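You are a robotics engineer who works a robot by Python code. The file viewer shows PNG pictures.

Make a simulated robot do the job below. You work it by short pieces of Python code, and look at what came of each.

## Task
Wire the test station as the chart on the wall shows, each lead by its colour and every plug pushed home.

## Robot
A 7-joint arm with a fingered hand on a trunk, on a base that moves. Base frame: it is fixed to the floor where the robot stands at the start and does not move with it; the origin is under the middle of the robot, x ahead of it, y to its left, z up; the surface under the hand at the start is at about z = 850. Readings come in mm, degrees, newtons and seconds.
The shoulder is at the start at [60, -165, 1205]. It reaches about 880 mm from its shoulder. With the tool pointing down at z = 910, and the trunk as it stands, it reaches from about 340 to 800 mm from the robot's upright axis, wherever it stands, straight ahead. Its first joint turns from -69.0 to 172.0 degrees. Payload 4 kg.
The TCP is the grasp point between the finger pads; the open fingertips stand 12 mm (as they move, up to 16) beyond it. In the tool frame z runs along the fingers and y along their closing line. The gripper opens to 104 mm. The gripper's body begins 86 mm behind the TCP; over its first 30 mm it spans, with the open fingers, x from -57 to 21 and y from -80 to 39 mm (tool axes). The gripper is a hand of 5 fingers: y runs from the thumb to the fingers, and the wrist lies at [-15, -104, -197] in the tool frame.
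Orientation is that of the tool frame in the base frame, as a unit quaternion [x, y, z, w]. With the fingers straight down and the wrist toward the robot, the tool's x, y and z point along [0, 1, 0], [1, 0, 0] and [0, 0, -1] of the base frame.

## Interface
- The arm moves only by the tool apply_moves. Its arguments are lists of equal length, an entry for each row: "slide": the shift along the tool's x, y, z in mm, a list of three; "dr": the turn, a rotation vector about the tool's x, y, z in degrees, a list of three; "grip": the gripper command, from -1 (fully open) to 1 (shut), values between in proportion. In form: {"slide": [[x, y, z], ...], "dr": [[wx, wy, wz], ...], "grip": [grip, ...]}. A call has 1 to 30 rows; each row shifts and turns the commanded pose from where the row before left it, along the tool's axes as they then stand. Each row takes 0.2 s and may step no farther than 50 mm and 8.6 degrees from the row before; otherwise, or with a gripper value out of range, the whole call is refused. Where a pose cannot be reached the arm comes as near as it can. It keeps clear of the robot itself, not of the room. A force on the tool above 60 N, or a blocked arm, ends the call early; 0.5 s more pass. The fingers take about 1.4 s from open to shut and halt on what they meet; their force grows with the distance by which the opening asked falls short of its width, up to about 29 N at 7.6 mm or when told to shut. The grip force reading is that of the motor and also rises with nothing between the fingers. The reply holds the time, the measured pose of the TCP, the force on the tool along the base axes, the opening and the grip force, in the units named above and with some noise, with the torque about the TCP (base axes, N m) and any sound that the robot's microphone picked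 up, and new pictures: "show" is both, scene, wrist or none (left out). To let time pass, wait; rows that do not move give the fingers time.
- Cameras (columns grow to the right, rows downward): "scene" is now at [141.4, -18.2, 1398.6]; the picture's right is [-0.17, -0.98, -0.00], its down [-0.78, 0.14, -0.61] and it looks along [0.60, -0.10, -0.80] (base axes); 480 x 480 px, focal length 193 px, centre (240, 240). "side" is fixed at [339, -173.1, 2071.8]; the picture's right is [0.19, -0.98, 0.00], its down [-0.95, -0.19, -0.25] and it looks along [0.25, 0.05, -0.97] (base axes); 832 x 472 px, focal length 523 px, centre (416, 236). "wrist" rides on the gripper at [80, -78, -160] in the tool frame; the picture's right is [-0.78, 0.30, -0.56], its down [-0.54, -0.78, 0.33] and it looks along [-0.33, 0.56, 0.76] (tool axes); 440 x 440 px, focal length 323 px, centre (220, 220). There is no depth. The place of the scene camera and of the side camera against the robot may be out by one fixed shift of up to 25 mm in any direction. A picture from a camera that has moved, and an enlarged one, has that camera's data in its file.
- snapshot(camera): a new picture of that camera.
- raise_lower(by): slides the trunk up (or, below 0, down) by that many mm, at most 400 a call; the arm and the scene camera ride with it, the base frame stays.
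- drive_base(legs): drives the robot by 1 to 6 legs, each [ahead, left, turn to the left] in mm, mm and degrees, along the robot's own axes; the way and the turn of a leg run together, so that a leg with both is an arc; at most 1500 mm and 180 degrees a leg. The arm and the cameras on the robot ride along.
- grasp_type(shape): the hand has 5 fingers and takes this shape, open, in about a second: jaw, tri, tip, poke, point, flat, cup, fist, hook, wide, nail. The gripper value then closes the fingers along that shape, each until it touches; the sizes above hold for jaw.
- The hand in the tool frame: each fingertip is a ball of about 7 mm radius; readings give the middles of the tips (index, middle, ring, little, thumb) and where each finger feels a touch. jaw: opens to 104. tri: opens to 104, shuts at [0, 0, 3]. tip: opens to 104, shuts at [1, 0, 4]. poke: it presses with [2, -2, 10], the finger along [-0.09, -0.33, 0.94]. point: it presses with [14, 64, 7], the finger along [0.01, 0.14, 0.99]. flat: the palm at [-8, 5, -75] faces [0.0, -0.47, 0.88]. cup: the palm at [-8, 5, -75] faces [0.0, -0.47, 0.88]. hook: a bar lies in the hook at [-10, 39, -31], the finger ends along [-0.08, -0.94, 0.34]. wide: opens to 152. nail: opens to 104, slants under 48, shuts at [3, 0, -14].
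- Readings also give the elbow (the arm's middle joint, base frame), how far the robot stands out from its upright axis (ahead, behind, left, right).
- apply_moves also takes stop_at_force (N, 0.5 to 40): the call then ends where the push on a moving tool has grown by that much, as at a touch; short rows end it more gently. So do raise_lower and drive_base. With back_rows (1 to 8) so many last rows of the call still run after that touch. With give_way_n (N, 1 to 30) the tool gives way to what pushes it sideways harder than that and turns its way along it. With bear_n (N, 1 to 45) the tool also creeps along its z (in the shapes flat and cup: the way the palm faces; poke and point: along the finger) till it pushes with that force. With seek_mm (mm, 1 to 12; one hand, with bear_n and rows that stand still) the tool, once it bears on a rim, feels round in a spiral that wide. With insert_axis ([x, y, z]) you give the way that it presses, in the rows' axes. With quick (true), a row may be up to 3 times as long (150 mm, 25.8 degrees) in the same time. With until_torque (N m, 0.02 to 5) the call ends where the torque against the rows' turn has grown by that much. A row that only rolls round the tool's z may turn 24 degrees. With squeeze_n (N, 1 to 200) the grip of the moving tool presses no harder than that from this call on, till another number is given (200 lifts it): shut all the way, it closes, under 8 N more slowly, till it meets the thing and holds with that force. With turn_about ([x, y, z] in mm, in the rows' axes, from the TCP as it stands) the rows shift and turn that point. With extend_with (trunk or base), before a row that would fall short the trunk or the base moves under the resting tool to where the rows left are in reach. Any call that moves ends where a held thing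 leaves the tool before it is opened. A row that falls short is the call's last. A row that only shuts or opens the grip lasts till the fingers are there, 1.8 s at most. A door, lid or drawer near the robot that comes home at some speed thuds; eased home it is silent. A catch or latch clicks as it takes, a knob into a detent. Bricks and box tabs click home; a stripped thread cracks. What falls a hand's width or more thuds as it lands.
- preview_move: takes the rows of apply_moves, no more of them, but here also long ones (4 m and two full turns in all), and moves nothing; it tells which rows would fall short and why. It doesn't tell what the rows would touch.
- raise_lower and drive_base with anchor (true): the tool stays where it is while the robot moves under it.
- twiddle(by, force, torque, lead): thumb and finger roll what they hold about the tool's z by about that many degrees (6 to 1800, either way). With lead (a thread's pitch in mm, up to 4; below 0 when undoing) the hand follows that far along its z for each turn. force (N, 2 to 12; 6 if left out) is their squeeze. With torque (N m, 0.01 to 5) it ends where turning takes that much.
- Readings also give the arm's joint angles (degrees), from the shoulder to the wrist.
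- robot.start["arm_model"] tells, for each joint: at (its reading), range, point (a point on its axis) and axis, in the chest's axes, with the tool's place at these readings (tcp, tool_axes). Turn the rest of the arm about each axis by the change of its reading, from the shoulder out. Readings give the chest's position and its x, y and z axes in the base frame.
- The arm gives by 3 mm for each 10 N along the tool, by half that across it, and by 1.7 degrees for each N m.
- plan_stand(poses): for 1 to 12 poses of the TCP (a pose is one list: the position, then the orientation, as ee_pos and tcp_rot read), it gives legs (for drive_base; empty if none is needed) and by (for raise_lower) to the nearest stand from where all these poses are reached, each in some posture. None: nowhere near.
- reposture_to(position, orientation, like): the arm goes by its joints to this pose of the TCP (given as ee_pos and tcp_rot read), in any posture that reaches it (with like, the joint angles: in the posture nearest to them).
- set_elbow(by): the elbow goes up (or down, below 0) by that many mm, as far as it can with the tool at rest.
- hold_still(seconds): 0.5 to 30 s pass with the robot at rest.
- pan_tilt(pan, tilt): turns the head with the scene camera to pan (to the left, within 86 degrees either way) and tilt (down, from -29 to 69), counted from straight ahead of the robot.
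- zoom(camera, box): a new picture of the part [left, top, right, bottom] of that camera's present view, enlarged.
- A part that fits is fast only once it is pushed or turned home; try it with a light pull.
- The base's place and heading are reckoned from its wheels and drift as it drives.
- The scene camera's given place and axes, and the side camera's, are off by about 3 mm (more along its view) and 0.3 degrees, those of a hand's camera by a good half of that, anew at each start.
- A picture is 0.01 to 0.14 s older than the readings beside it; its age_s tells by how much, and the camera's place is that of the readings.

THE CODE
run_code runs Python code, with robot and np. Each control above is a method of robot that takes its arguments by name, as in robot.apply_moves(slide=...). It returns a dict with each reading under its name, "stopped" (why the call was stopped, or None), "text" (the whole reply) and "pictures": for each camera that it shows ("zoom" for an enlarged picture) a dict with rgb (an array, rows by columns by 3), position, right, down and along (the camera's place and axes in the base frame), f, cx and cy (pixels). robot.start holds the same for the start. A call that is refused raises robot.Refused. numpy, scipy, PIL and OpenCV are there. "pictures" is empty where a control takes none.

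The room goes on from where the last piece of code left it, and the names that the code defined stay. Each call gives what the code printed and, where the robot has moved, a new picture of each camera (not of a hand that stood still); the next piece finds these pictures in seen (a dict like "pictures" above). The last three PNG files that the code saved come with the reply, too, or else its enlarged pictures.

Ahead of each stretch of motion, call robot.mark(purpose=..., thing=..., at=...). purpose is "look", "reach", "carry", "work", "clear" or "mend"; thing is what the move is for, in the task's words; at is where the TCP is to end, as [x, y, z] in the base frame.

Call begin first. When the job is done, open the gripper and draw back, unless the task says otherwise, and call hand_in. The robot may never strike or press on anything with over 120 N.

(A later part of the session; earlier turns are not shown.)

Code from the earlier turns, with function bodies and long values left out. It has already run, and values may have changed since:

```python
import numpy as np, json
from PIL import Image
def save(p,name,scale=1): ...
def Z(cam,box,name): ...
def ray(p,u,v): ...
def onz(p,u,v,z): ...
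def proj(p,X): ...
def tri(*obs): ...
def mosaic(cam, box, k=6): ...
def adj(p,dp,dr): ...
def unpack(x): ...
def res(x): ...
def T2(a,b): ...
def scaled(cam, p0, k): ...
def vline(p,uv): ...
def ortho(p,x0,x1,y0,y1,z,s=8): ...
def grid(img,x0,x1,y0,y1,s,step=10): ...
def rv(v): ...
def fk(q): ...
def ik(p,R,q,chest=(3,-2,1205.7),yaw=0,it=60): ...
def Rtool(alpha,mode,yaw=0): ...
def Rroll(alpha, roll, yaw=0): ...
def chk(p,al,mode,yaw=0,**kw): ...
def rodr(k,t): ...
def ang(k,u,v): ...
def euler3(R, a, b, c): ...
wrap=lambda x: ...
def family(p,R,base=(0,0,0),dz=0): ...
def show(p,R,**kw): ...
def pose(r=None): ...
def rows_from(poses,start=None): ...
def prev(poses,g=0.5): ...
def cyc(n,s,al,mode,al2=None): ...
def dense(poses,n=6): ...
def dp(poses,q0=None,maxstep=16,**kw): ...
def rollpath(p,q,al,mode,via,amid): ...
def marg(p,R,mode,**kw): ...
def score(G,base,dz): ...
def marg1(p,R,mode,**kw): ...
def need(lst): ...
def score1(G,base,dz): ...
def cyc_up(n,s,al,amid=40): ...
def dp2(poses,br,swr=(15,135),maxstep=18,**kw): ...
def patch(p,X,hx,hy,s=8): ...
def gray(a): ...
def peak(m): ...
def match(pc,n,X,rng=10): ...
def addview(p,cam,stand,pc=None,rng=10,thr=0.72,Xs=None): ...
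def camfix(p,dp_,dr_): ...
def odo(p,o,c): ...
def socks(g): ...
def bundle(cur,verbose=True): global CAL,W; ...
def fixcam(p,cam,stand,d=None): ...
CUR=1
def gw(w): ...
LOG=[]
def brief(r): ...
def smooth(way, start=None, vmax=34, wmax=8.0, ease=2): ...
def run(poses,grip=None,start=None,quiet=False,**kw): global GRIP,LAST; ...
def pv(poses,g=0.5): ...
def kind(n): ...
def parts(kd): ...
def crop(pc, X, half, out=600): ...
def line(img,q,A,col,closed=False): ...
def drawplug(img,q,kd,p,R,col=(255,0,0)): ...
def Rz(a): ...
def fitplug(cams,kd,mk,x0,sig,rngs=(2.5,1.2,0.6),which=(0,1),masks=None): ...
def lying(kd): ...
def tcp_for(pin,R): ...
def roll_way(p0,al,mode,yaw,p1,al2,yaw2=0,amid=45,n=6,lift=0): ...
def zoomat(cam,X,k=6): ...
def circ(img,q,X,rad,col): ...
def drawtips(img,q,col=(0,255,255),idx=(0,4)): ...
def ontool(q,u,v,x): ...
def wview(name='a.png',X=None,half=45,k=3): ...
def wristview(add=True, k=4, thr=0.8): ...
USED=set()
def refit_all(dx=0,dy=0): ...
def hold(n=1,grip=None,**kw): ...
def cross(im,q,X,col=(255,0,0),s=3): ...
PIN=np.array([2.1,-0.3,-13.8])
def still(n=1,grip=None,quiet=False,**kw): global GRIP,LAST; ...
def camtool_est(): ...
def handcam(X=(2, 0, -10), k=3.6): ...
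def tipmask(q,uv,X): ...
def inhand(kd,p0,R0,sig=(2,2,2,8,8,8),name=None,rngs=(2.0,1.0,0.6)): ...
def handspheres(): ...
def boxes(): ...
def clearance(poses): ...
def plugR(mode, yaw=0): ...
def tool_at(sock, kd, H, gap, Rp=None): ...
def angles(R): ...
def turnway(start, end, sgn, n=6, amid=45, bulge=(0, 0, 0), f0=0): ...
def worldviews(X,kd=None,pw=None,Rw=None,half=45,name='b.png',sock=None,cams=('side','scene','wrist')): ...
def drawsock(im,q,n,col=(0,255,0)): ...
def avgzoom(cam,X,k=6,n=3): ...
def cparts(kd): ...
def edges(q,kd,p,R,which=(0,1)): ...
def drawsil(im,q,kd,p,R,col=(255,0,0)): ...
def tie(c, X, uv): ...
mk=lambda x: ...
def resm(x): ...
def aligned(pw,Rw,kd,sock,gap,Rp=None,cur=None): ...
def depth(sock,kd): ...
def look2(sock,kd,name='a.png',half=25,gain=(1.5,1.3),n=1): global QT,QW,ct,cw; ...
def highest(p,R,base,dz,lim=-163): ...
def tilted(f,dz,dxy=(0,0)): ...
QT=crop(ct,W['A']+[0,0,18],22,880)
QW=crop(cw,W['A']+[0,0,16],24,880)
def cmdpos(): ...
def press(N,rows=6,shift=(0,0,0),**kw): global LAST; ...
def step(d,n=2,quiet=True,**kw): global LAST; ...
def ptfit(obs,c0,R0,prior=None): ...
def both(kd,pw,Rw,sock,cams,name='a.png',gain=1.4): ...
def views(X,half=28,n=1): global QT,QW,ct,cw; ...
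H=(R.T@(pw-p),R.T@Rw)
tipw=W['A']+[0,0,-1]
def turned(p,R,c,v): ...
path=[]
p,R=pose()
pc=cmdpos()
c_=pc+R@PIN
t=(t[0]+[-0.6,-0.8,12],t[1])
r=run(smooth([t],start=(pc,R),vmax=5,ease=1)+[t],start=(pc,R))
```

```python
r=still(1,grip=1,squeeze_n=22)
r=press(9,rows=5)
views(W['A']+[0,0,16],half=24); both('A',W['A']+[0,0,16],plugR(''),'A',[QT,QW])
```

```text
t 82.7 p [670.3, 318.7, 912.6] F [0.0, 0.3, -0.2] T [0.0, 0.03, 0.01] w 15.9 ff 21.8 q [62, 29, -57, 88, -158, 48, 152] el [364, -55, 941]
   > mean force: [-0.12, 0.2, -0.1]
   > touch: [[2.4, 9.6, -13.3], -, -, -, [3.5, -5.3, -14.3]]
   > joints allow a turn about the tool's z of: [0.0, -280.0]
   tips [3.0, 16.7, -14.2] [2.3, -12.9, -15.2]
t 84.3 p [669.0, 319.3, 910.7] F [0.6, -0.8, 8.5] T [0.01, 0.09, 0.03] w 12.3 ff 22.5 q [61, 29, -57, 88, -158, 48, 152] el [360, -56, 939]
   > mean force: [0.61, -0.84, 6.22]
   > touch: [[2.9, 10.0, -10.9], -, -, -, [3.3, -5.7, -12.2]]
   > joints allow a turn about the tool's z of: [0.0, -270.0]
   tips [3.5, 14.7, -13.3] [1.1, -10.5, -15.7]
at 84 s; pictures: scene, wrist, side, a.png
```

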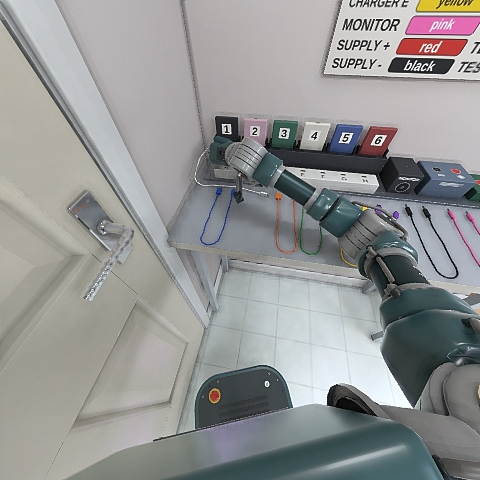

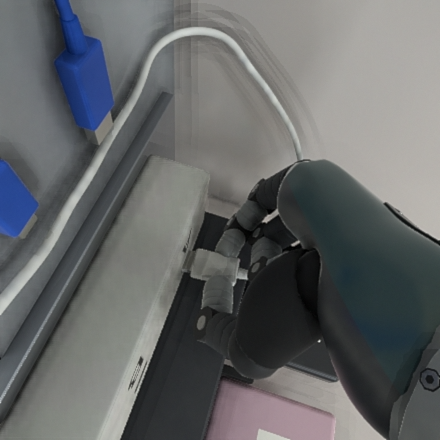

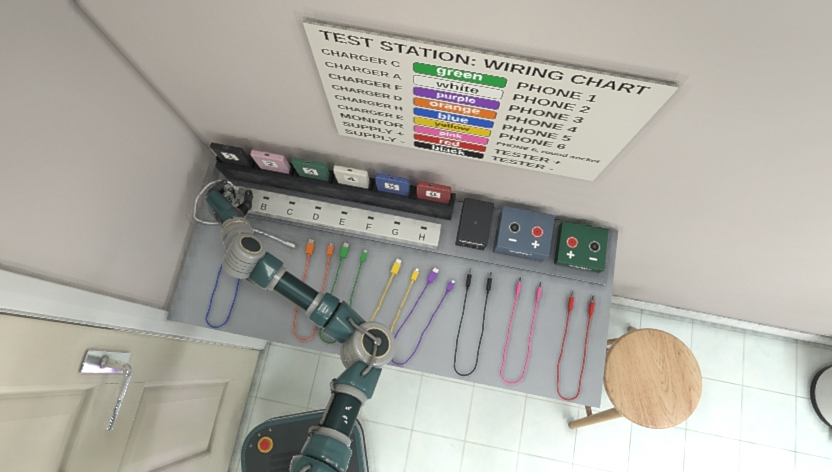

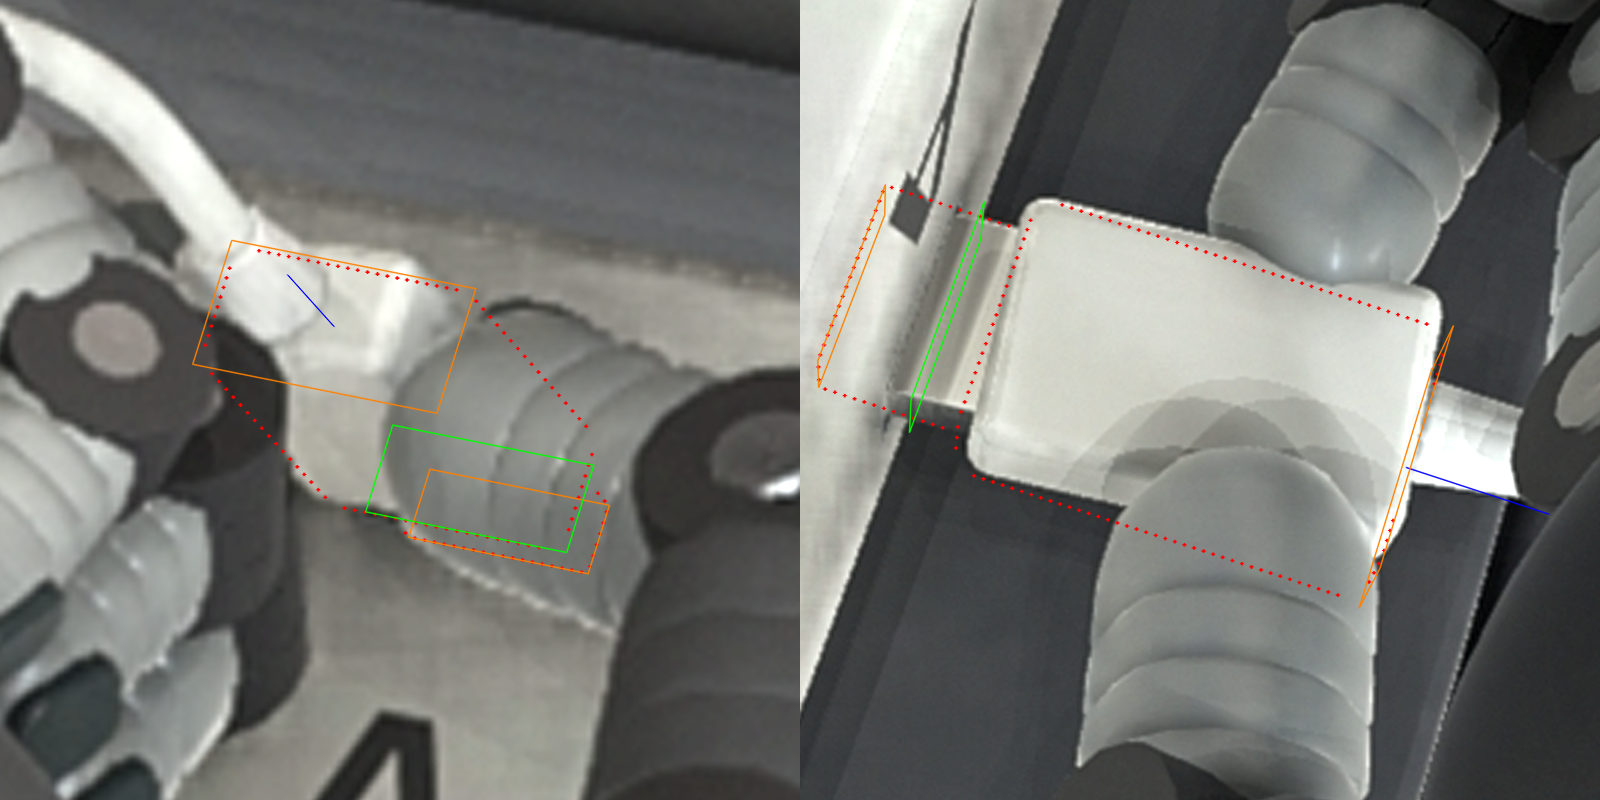

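```python
r=press(20,rows=8,shift=(-0.4,-2.4,0))
views(W['A']+[0,0,14],half=24); both('A',W['A']+[0,0,13],plugR(''),'A',[QT,QW])
```

```text
t 86.1 p [669.6, 318.0, 902.2] F [0.8, -0.1, 17.2] T [0.13, 0.18, -0.05] w 12.4 ff 21.7 q [60, 29, -57, 88, -159, 46, 152] el [358, -56, 929]
   > mean force: [0.95, 0.59, 14.7]
   > touch: [[4.2, 10.5, -10.7], -, -, -, [-1.2, -5.6, -12.6]]
   > joints allow a turn about the tool's z of: [0.0, -270.0]
   > heard: snap
   tips [3.5, 14.7, -13.3] [-0.6, -10.4, -17.0]
at 86 s; pictures: scene, wrist, side, a.png
```

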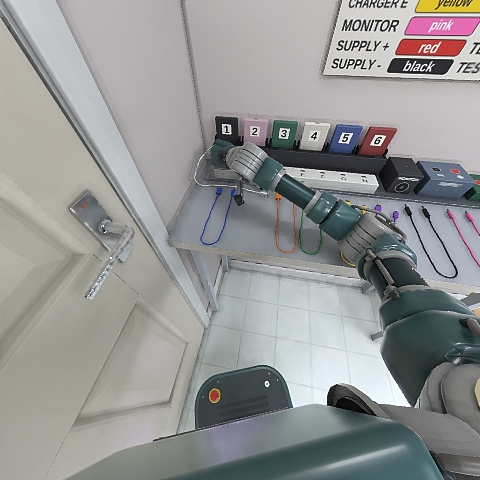

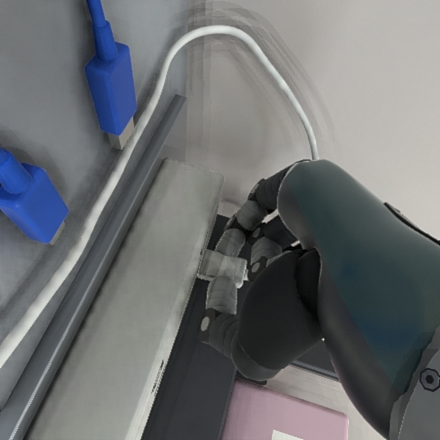

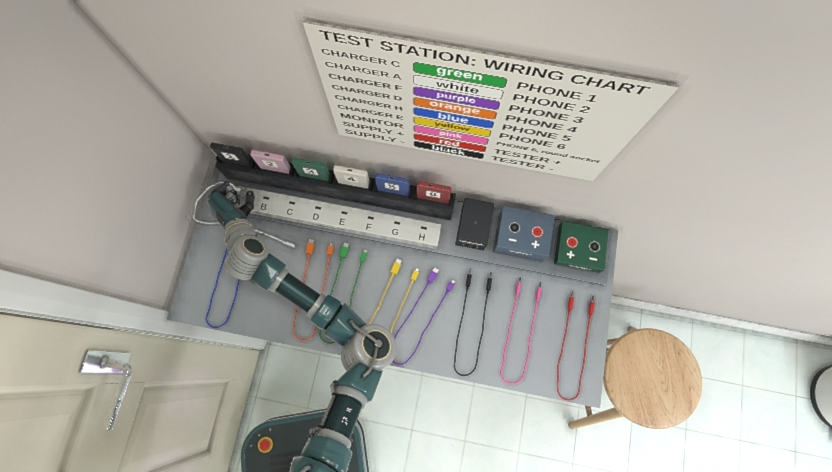

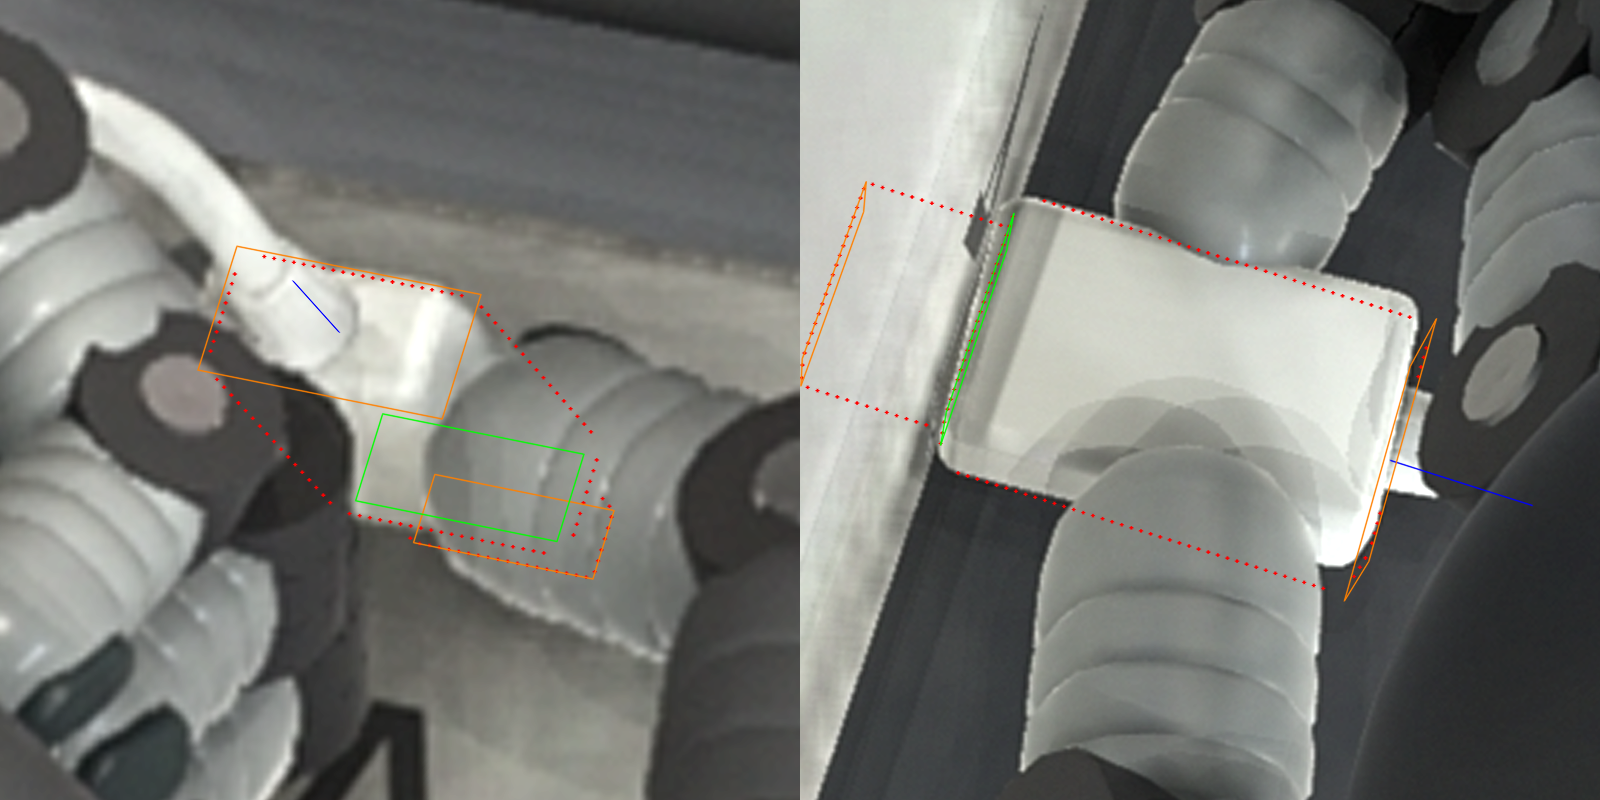

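```python
robot.mark(purpose='clear',thing='white lead, large plug',at=[630,318,930])
def release(w,extra=1.5):
    p,R=pose(); pc=cmdpos(); dz=p[2]+extra-pc[2]
    r=run([(pc+[0,0,dz*f],R) for f in (0.45,0.85,1)],start=(pc,R),quiet=True); print('unloaded',r['ft_force'],r.get('heard',''))
    return still(1,grip=gw(w))
r=release(26); USED.add('A')
def topmap(x0=470,x1=760,y0=-200,y1=420,z=856,s=2.6,name='b.png',box=None):
    global TOP
    c=fixcam(robot.start['pictures']['side'],'side',CUR); uv=proj(c,np.array([[x,y,zz] for x in (x0,x1) for y in (y0,y1) for zz in (z,)]))
    l,t=np.maximum(uv.min(0)-2,0); r_,b=np.minimum(uv.max(0)+2,[832,472]); r_=max(r_,l+139); b=max(b,t+79)
    TOP=fixcam(mosaic('side',[int(l),int(t),int(r_),int(b)]),'side',CUR)
    grid(ortho(TOP,x0,x1,y0,y1,z,s),x0,x1,y0,y1,s,20).save(name); return TOP
topmap(440,740,0,425,s=3.6)
views(W['A']+[0,0,14],half=24); both('A',W['A']+[0,0,13],plugR(''),'A',[QT,QW])
```

```text
unloaded [2.2, 2.0, 3.6] 
t 88.4 p [668.9, 316.2, 903.0] F [0.1, 0.8, 0.3] T [0.01, 0.03, 0.0] w 25.9 ff 0.1 q [60, 29, -56, 88, -159, 48, 151] el [356, -57, 934]
   > mean force: [0.32, 0.67, 1.27]
   > joints allow a turn about the tool's z of: [0.0, -270.0]
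   tips [2.3, 20.0, -13.8] [2.2, -20.8, -14.5]
at 89 s; pictures: scene, wrist, side, b.png, a.png
```

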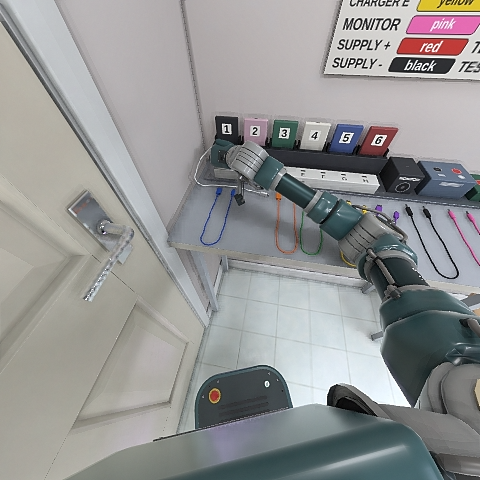

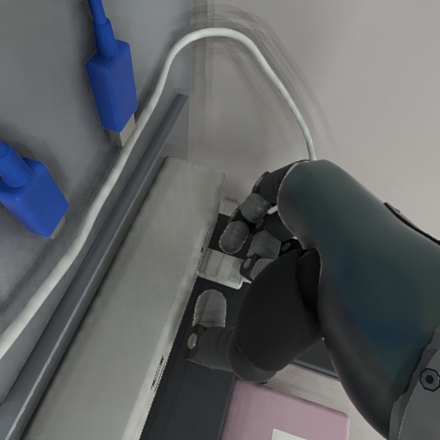

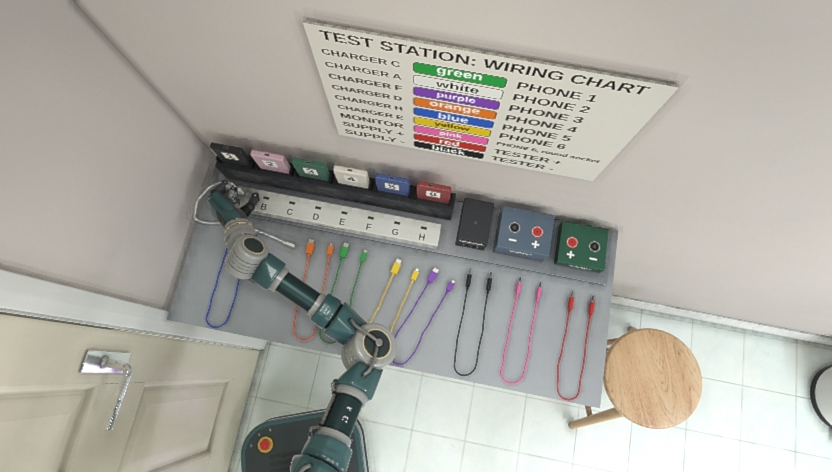

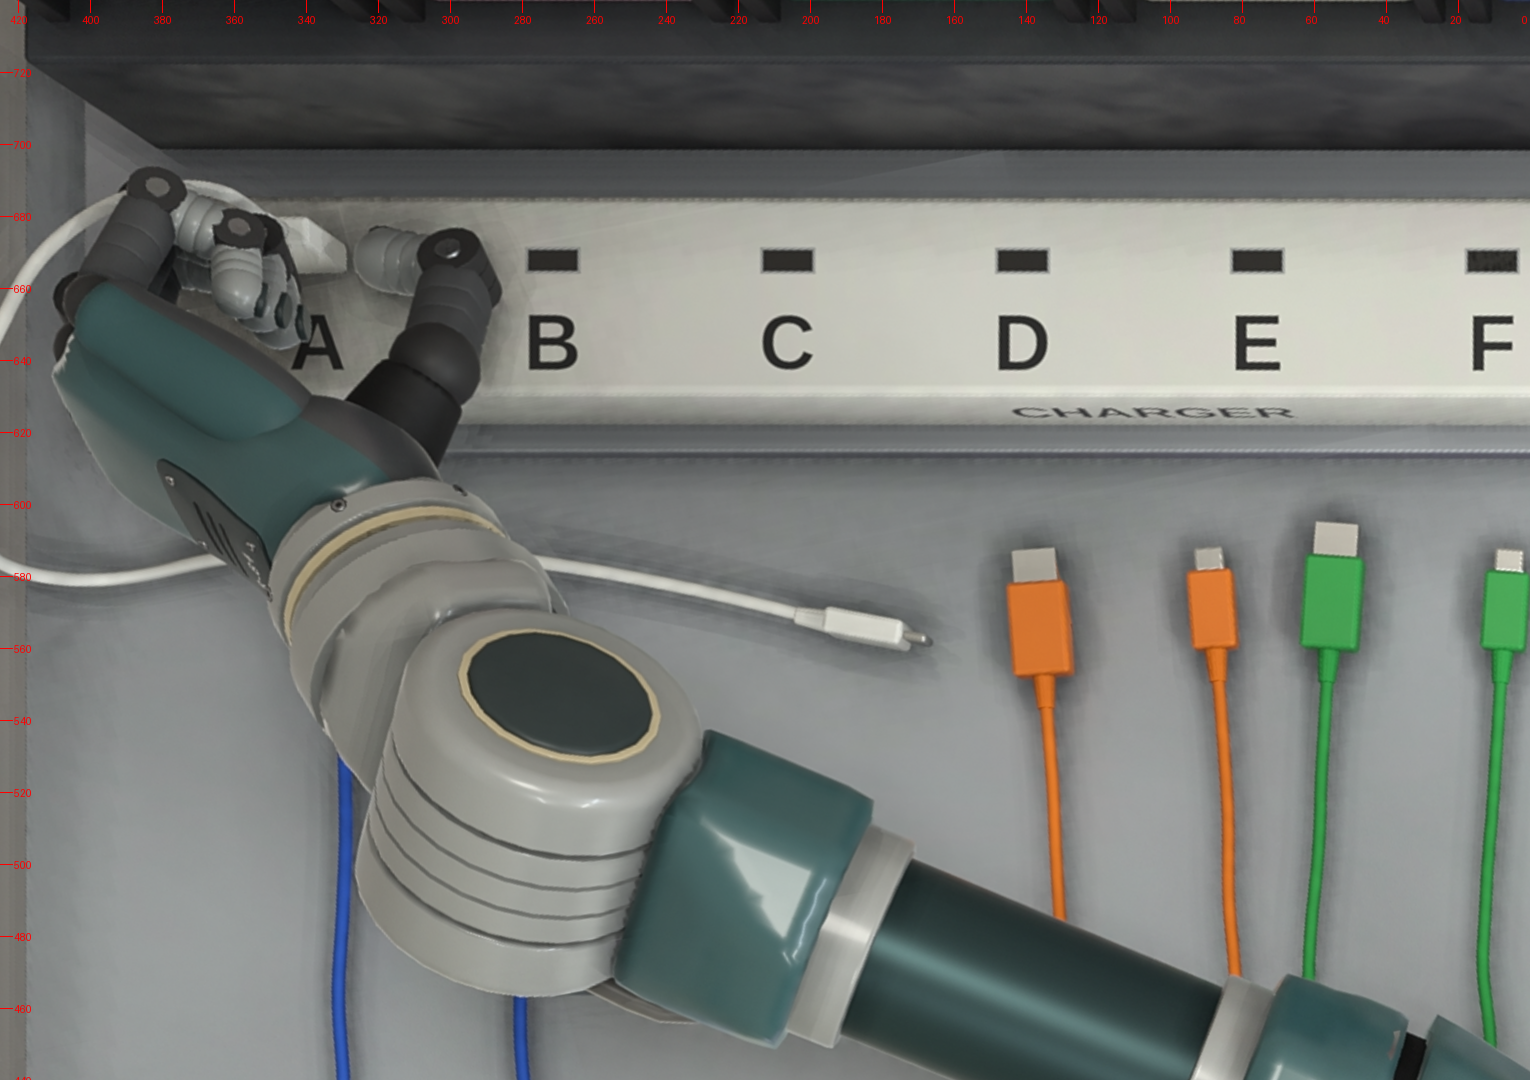

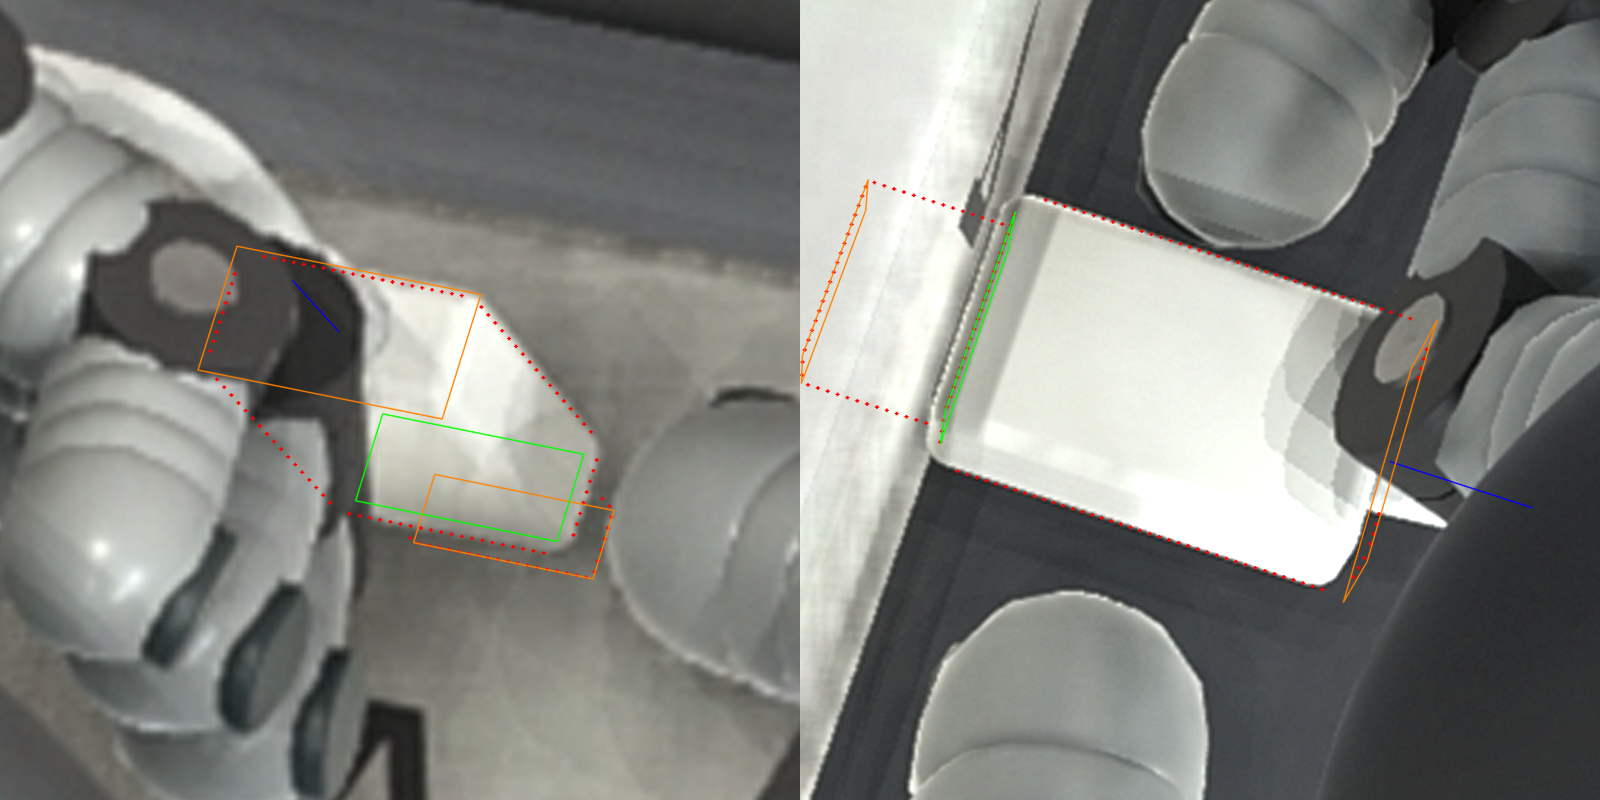

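```python
def via(c,R): return (np.array(c,float)-R@PIN,R)
p,R=pose(); c0=p+R@PIN
Rg=Rtool(78,'TD',-101)
way=[via(c0+[-22,0,4],R),via([600,295,930],Rroll(33,255)),via([570,245,960],Rroll(45,205)),via([560,205,965],Rroll(60,150)),via([556,190,955],Rroll(75,90)),via([556,186,935],Rroll(86,35)),via([556,184,895],Rg)]
path=smooth(way,wmax=8.3); print(len(path),clearance(path[3:])); 
Ri=Rtool(12,'HS'); ins=via(W['P2']+[-3,0,11],Ri)
print(pv(path+smooth([via([556,184,857],Rg),via([556,184,920],Rg),via([640,215,1040],Rroll(50,60)),(ins[0]+[-20,0,30],Ri),ins],start=path[-1])[::2]+[ins]))
print(clearance([via([556,184,857],Rg)]),clearance([via([565,184,861],Rg)]),clearance([ins]))
```

```text
36 {'charger': (19.8, 32, [3, 38, -27])}
every row is in reach
{'table': (-1.2, 0, [3, 13, -13]), 'charger': (9.1, 0, [3, 44, -38]), 'board': (16.0, 0, [3, 38, -27])} {'table': (2.8, 0, [3, 13, -13]), 'charger': (0.1, 0, [3, 44, -38]), 'board': (11.5, 0, [3, 31, -16])} {'left': (21.9, 0, [-15, -104, -197]), 'phones': (2.3, 0, [2, -39, -18])}
at 89 s; pictures: scene, wrist, side
```

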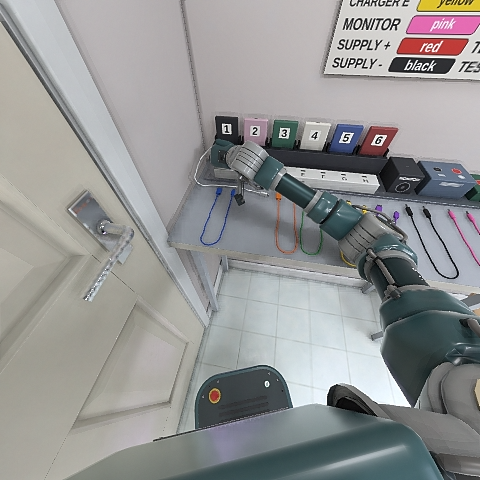

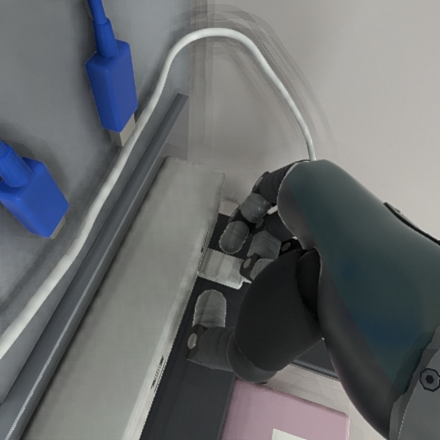

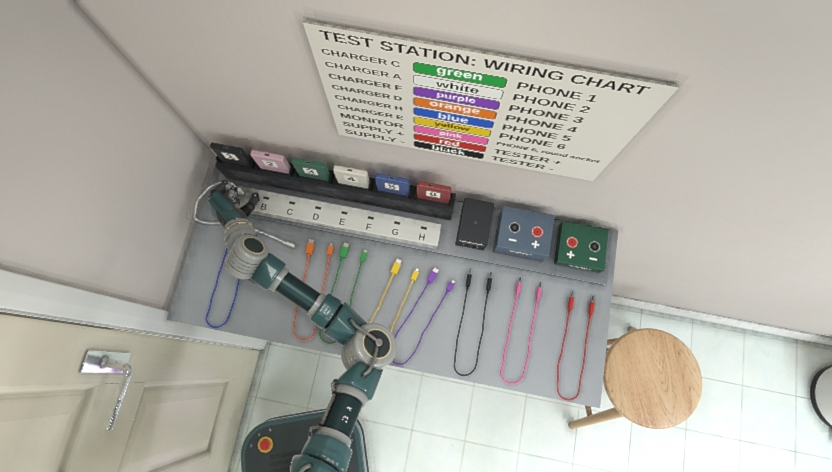

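```python
r=run(path[:6],grip=gw(27),quiet=True)
robot.mark(purpose='reach',thing='white lead, small plug',at=[556,184,845])
r=run(path[6:],start=path[5],grip=gw(27))
print(wristview()); 
def three(X,half=30,name='a.png',plug=None,cams=('side','scene','wrist'),tips=False):
    global CS
    CS={};out=[]
    for cam in cams:
        c=fixcam(zoomat(cam,X,6 if cam!='wrist' else 3.5),cam,CUR); q=crop(c,X,half,600); CS[cam]=(c,q); im=q['rgb'].copy()
        if plug: drawsil(im,q,*plug)
        if tips: drawtips(im,q)
        out.append(im)
    Image.fromarray(np.hstack(out)).save(name)
three(np.array([565,184,856.]),tips=True)
```

```text
t 96.6 p [554.0, 179.8, 881.4] F [0.5, 0.4, 0.3] T [-0.01, 0.01, -0.04] w 25.9 ff 0.2 q [116, 29, -126, 97, -107, 79, -85] el [365, -53, 1202]
   > joints allow a turn about the tool's z of: [100.0, -60.0]
   tips [2.3, 20.0, -13.8] [2.2, -20.8, -14.5]
   err [-1.36  0.69 -0.54] [-0.05  0.16  0.05]
['B', 'C']
at 97 s; pictures: scene, wrist, side, a.png
```

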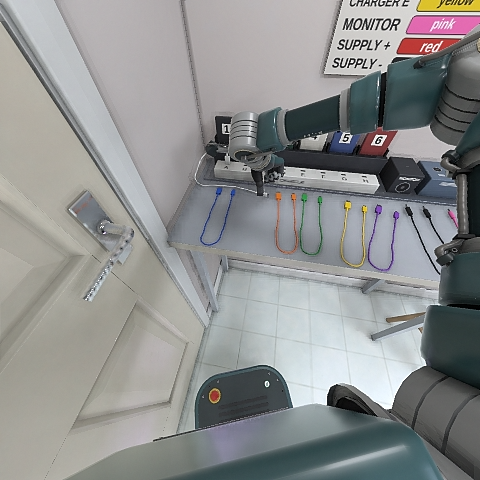

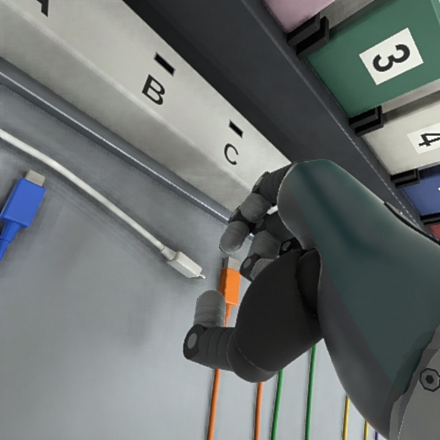

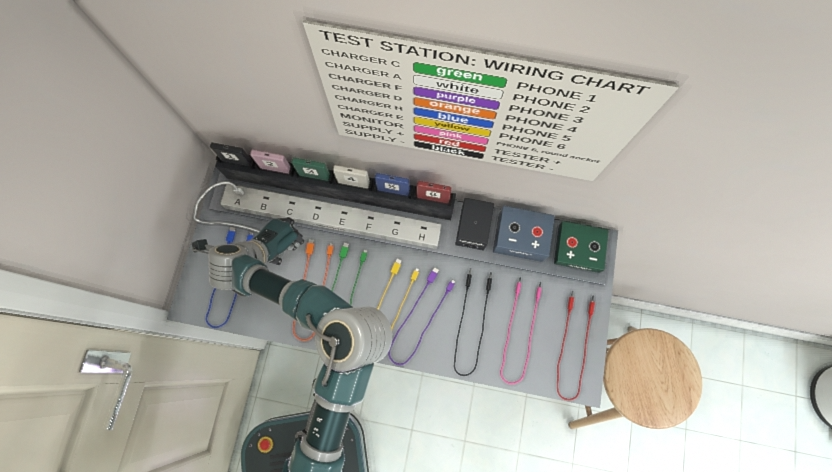

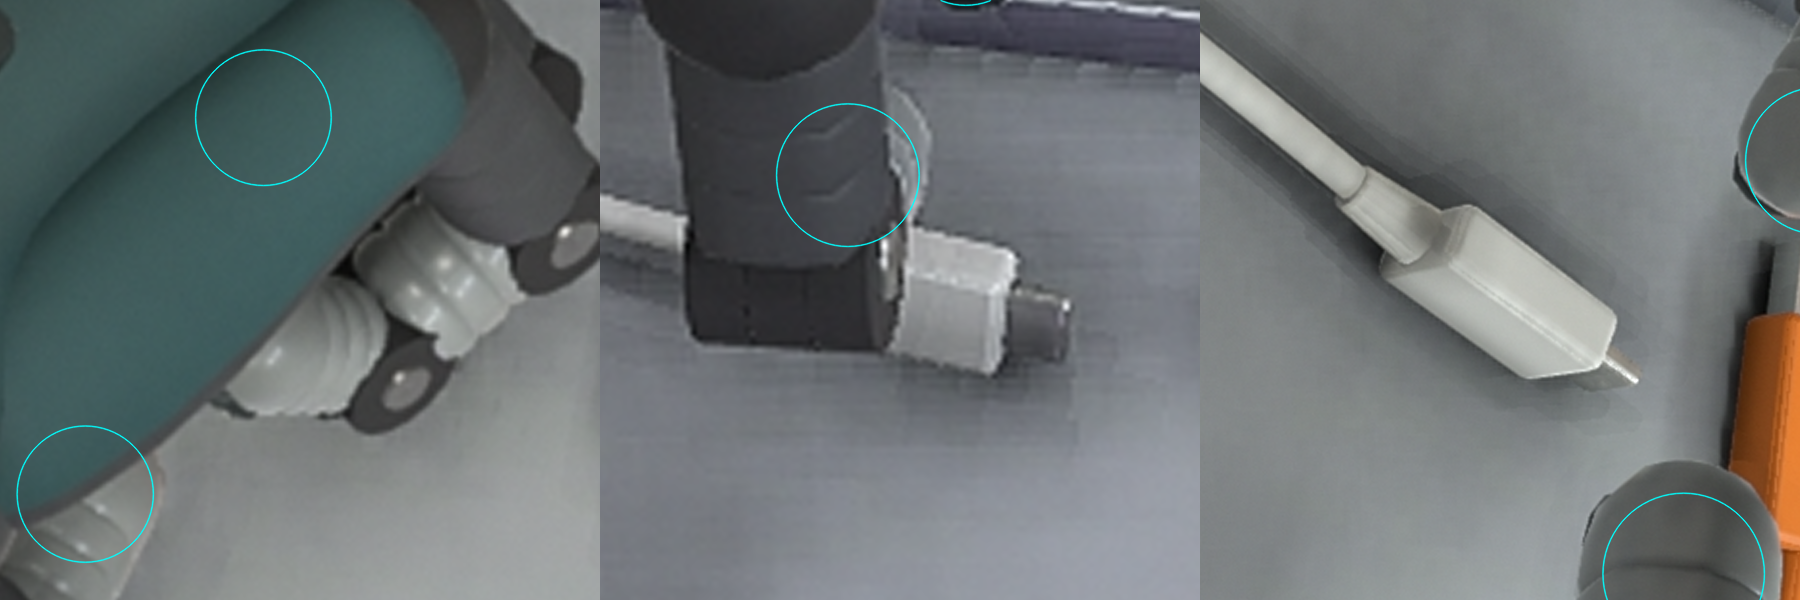

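```python
ZT=850.0
edge=lambda x:(np.array([x[0],x[1],ZT+6]),Rz(x[2])@rv([np.radians(90+x[3]),0,0]))
x,fr,Qs=fitplug([TOP],'C',edge,[566,185,-100,0],np.array([5,5,10,3])); print(x,fr)
xw,fr,Qs=fitplug([CS['wrist'][0]],'C',edge,x,np.array([5,5,10,3])); print(xw,fr)
three(np.array([565,184,856.]),plug=('C',*edge(x)))
xe=x
```

```text
[ 566.62  186.93 -101.2     8.31] 0.9032258064516129
[ 566.2   187.79 -101.16   -0.95] 0.9066666666666666
at 97 s; pictures: a.png
```

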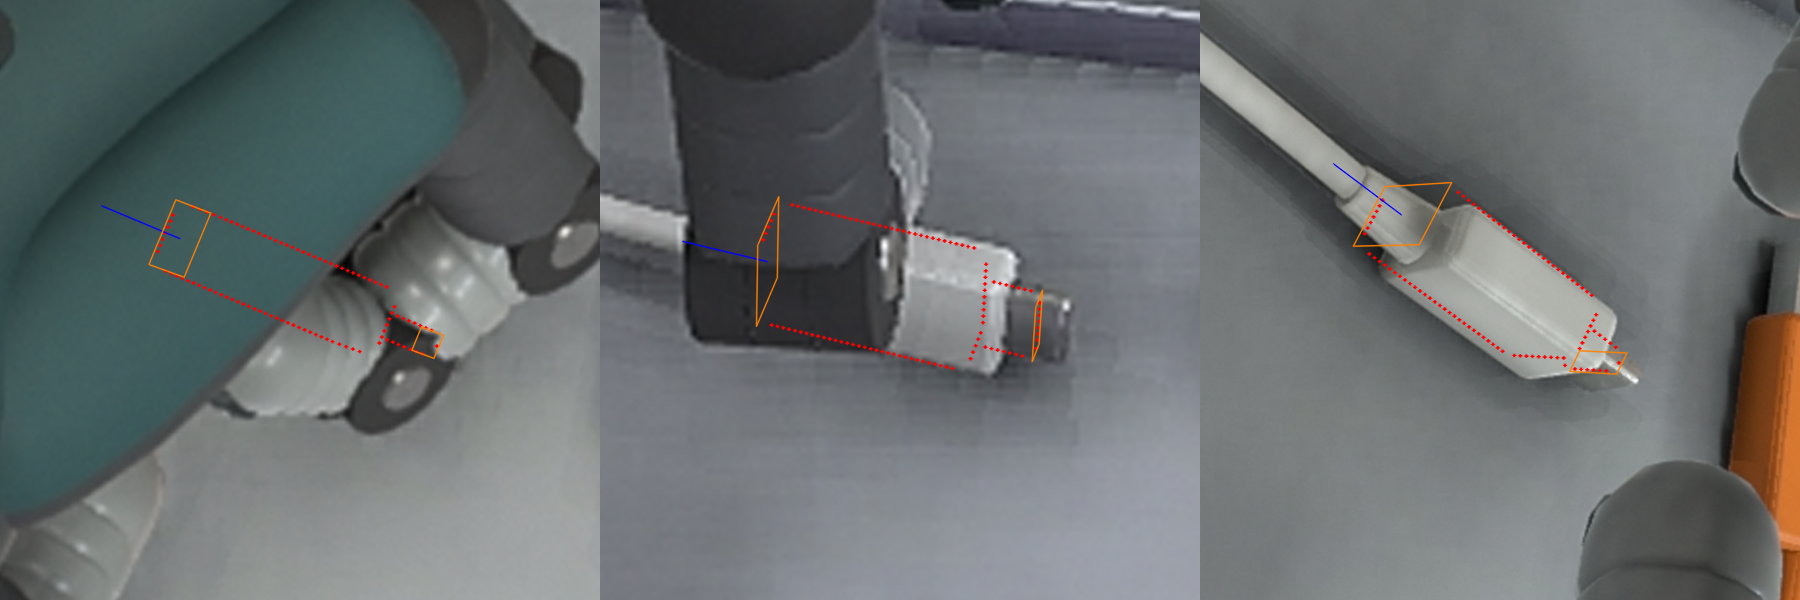

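```python
u=Rz(-101.2)@[0,-1,0]; cpl=np.array([565.8,184.3,861.7]); IDX=np.array([2.3,20,-13.8]); Rg=Rtool(78,'TD',-101.2); print(u)
f=lambda s,dz=0:(cpl+u*s+[0,0,dz]-Rg@IDX,Rg)
robot.mark(purpose='work',thing='white lead, small plug: tip it flat',at=f(-0.5)[0].round().tolist())
r=run(smooth([f(-13,8),f(-12.5,0)],vmax=11,ease=1)+[f(-10),f(-7),f(-4),f(-1.5),f(0),f(0)],stop_at_force=4)
three(np.array([558,186,855.]),tips=False)
```

```text
[-0.98  0.19  0.  ]
t 99.3 p [544.7, 182.3, 850.0] F [1.3, -0.3, -0.1] T [0.01, -0.02, -0.02] w 25.9 ff 0.1 q [112, 30, -125, 99, -111, 80, -81] el [373, -52, 1176]
   > joints allow a turn about the tool's z of: [110.0, -70.0]
   tips [2.3, 20.0, -13.8] [2.2, -20.8, -14.5]
   err [-0.49 -0.86  1.32] [ 0.24 -0.1  -0.38]
at 99 s; pictures: scene, wrist, side, a.png
```

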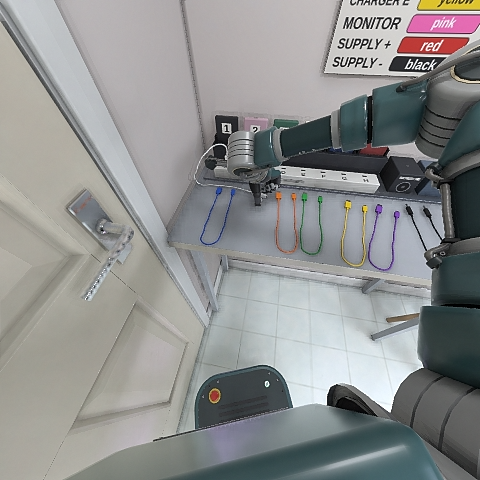

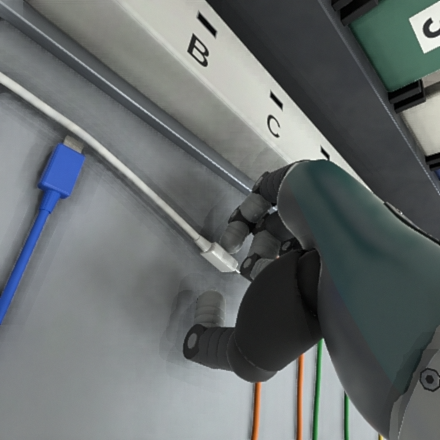

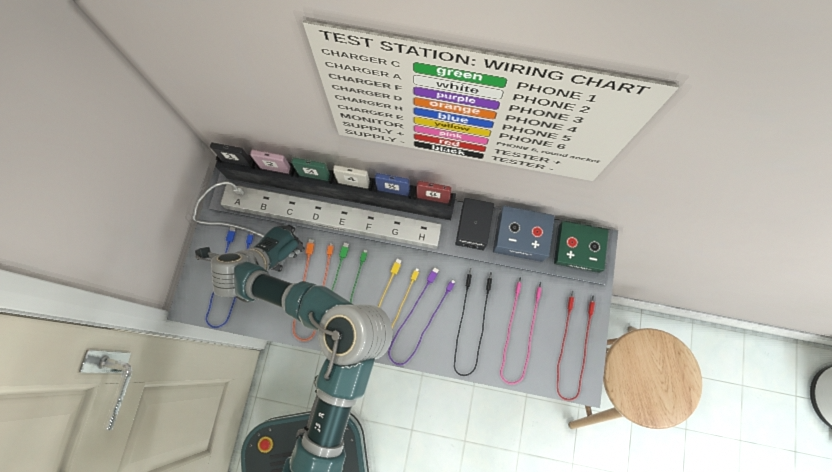

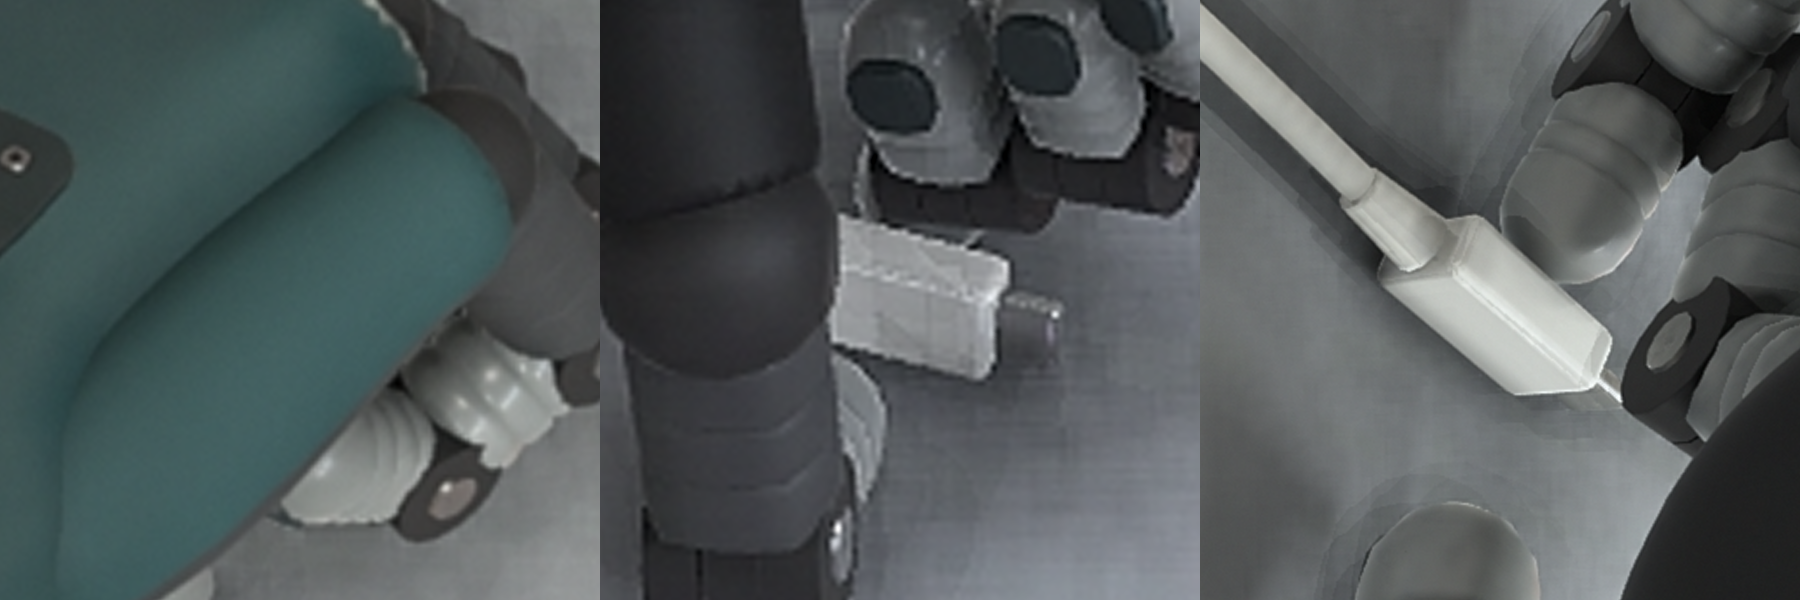

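```python
p,R=pose(); pc=cmdpos(); print(pc)
g=lambda s,dz:(pc+u*s+[0,0,dz],R)
r=run([g(-1.5,-2),g(-0.5,-3.5),g(3,-1),g(7,2.5),g(11,6),g(14,7),g(14,7)],start=(pc,R))
three(np.array([550,187,855.]),tips=False)
```

```text
[546.32 183.42 849.35]
t 100.9 p [533.2, 187.9, 854.9] F [-0.8, 0.0, 0.2] T [0.01, 0.04, -0.02] w 25.9 ff 0.1 q [113, 29, -124, 101, -110, 82, -79] el [370, -54, 1184]
   > joints allow a turn about the tool's z of: [120.0, -70.0]
   tips [2.3, 20.0, -13.8] [2.2, -20.8, -14.5]
   err [ 0.61  1.76 -1.45] [-0.16  0.02  0.  ]
at 101 s; pictures: scene, wrist, side, a.png
```

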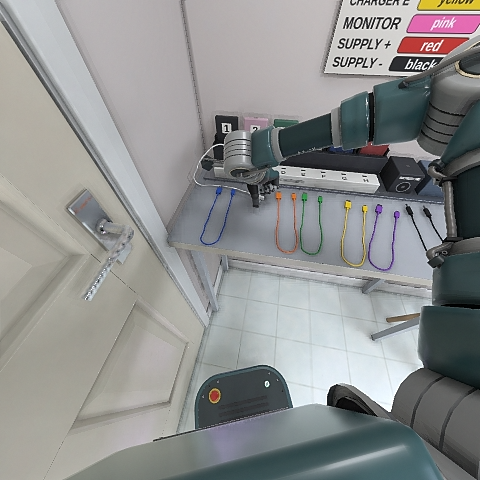

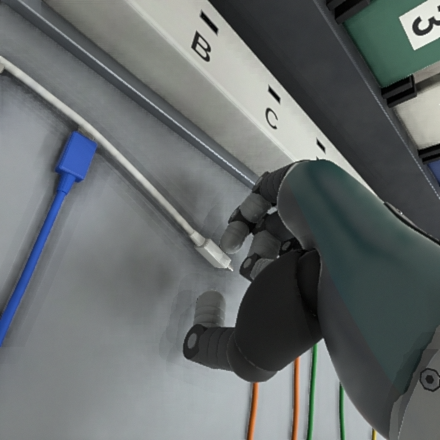

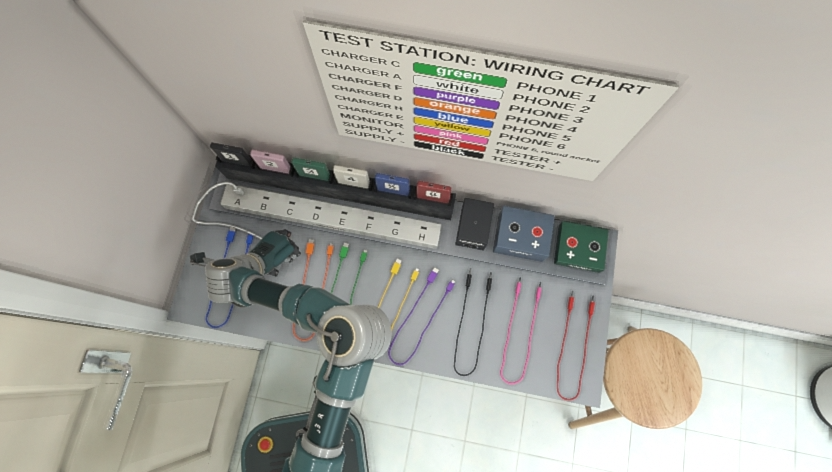

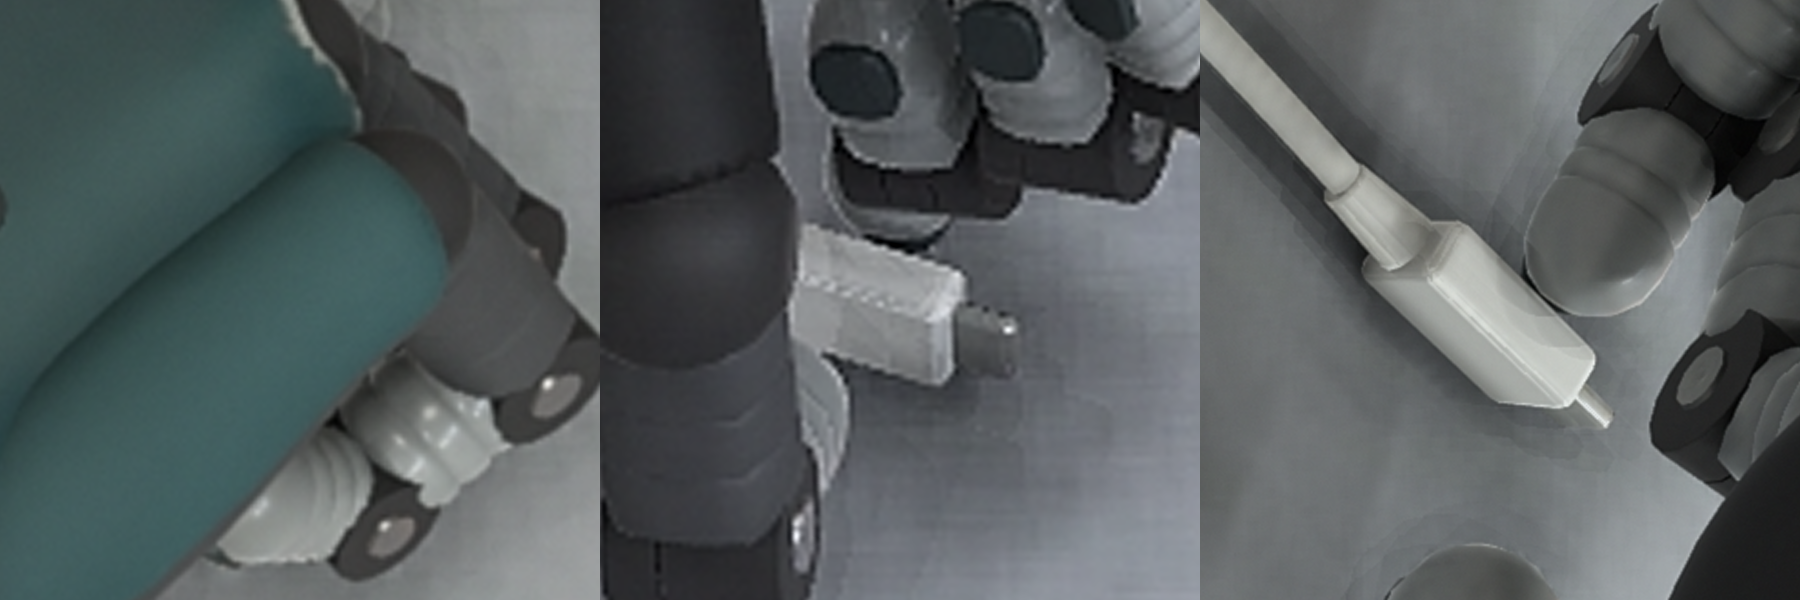

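```python
p,R=pose(); pc=cmdpos()
r=run([(pc+u*s+[0,0,z],R) for s,z in ((-2,6),(0,15),(6,23),(11,27),(13,27),(13,27))],start=(pc,R),grip=[gw(27),gw(30),gw(40),gw(54),gw(54),gw(54)])
c=fixcam(zoomat('wrist',np.array([550,187,855.]),3),'wrist',1)
x,fr,Qs=fitplug([c],'C',edge,[550,187.5,-106,0],np.array([5,5,10,1]),rngs=(3.5,2,1,0.6)); print(x,fr)
three(np.array([550,187,860.]),half=40,plug=('C',*edge(x)),tips=True); print(r['fingertips'])
```

```text
t 102.3 p [517.9, 189.6, 883.0] F [0.3, 0.7, 0.2] T [0.01, 0.01, 0.01] w 53.4 ff 0.1 q [116, 30, -122, 103, -108, 85, -80] el [365, -61, 1196]
   > joints allow a turn about the tool's z of: [120.0, -70.0]
   tips [0.3, 34.2, -9.7] [0.6, -35.4, -9.8]
   err [-1.86  0.76  0.06] [0. 0. 0.]
[ 547.83  190.71 -106.85   -1.23] 0.9278350515463918
[[0.3, 34.2, -9.7], [-9.0, -4.7, -48.2], [-24.7, -6.6, -55.1], [-36.3, -7.8, -62.4], [0.6, -35.4, -9.8]]
at 102 s; pictures: scene, wrist, side, a.png
```

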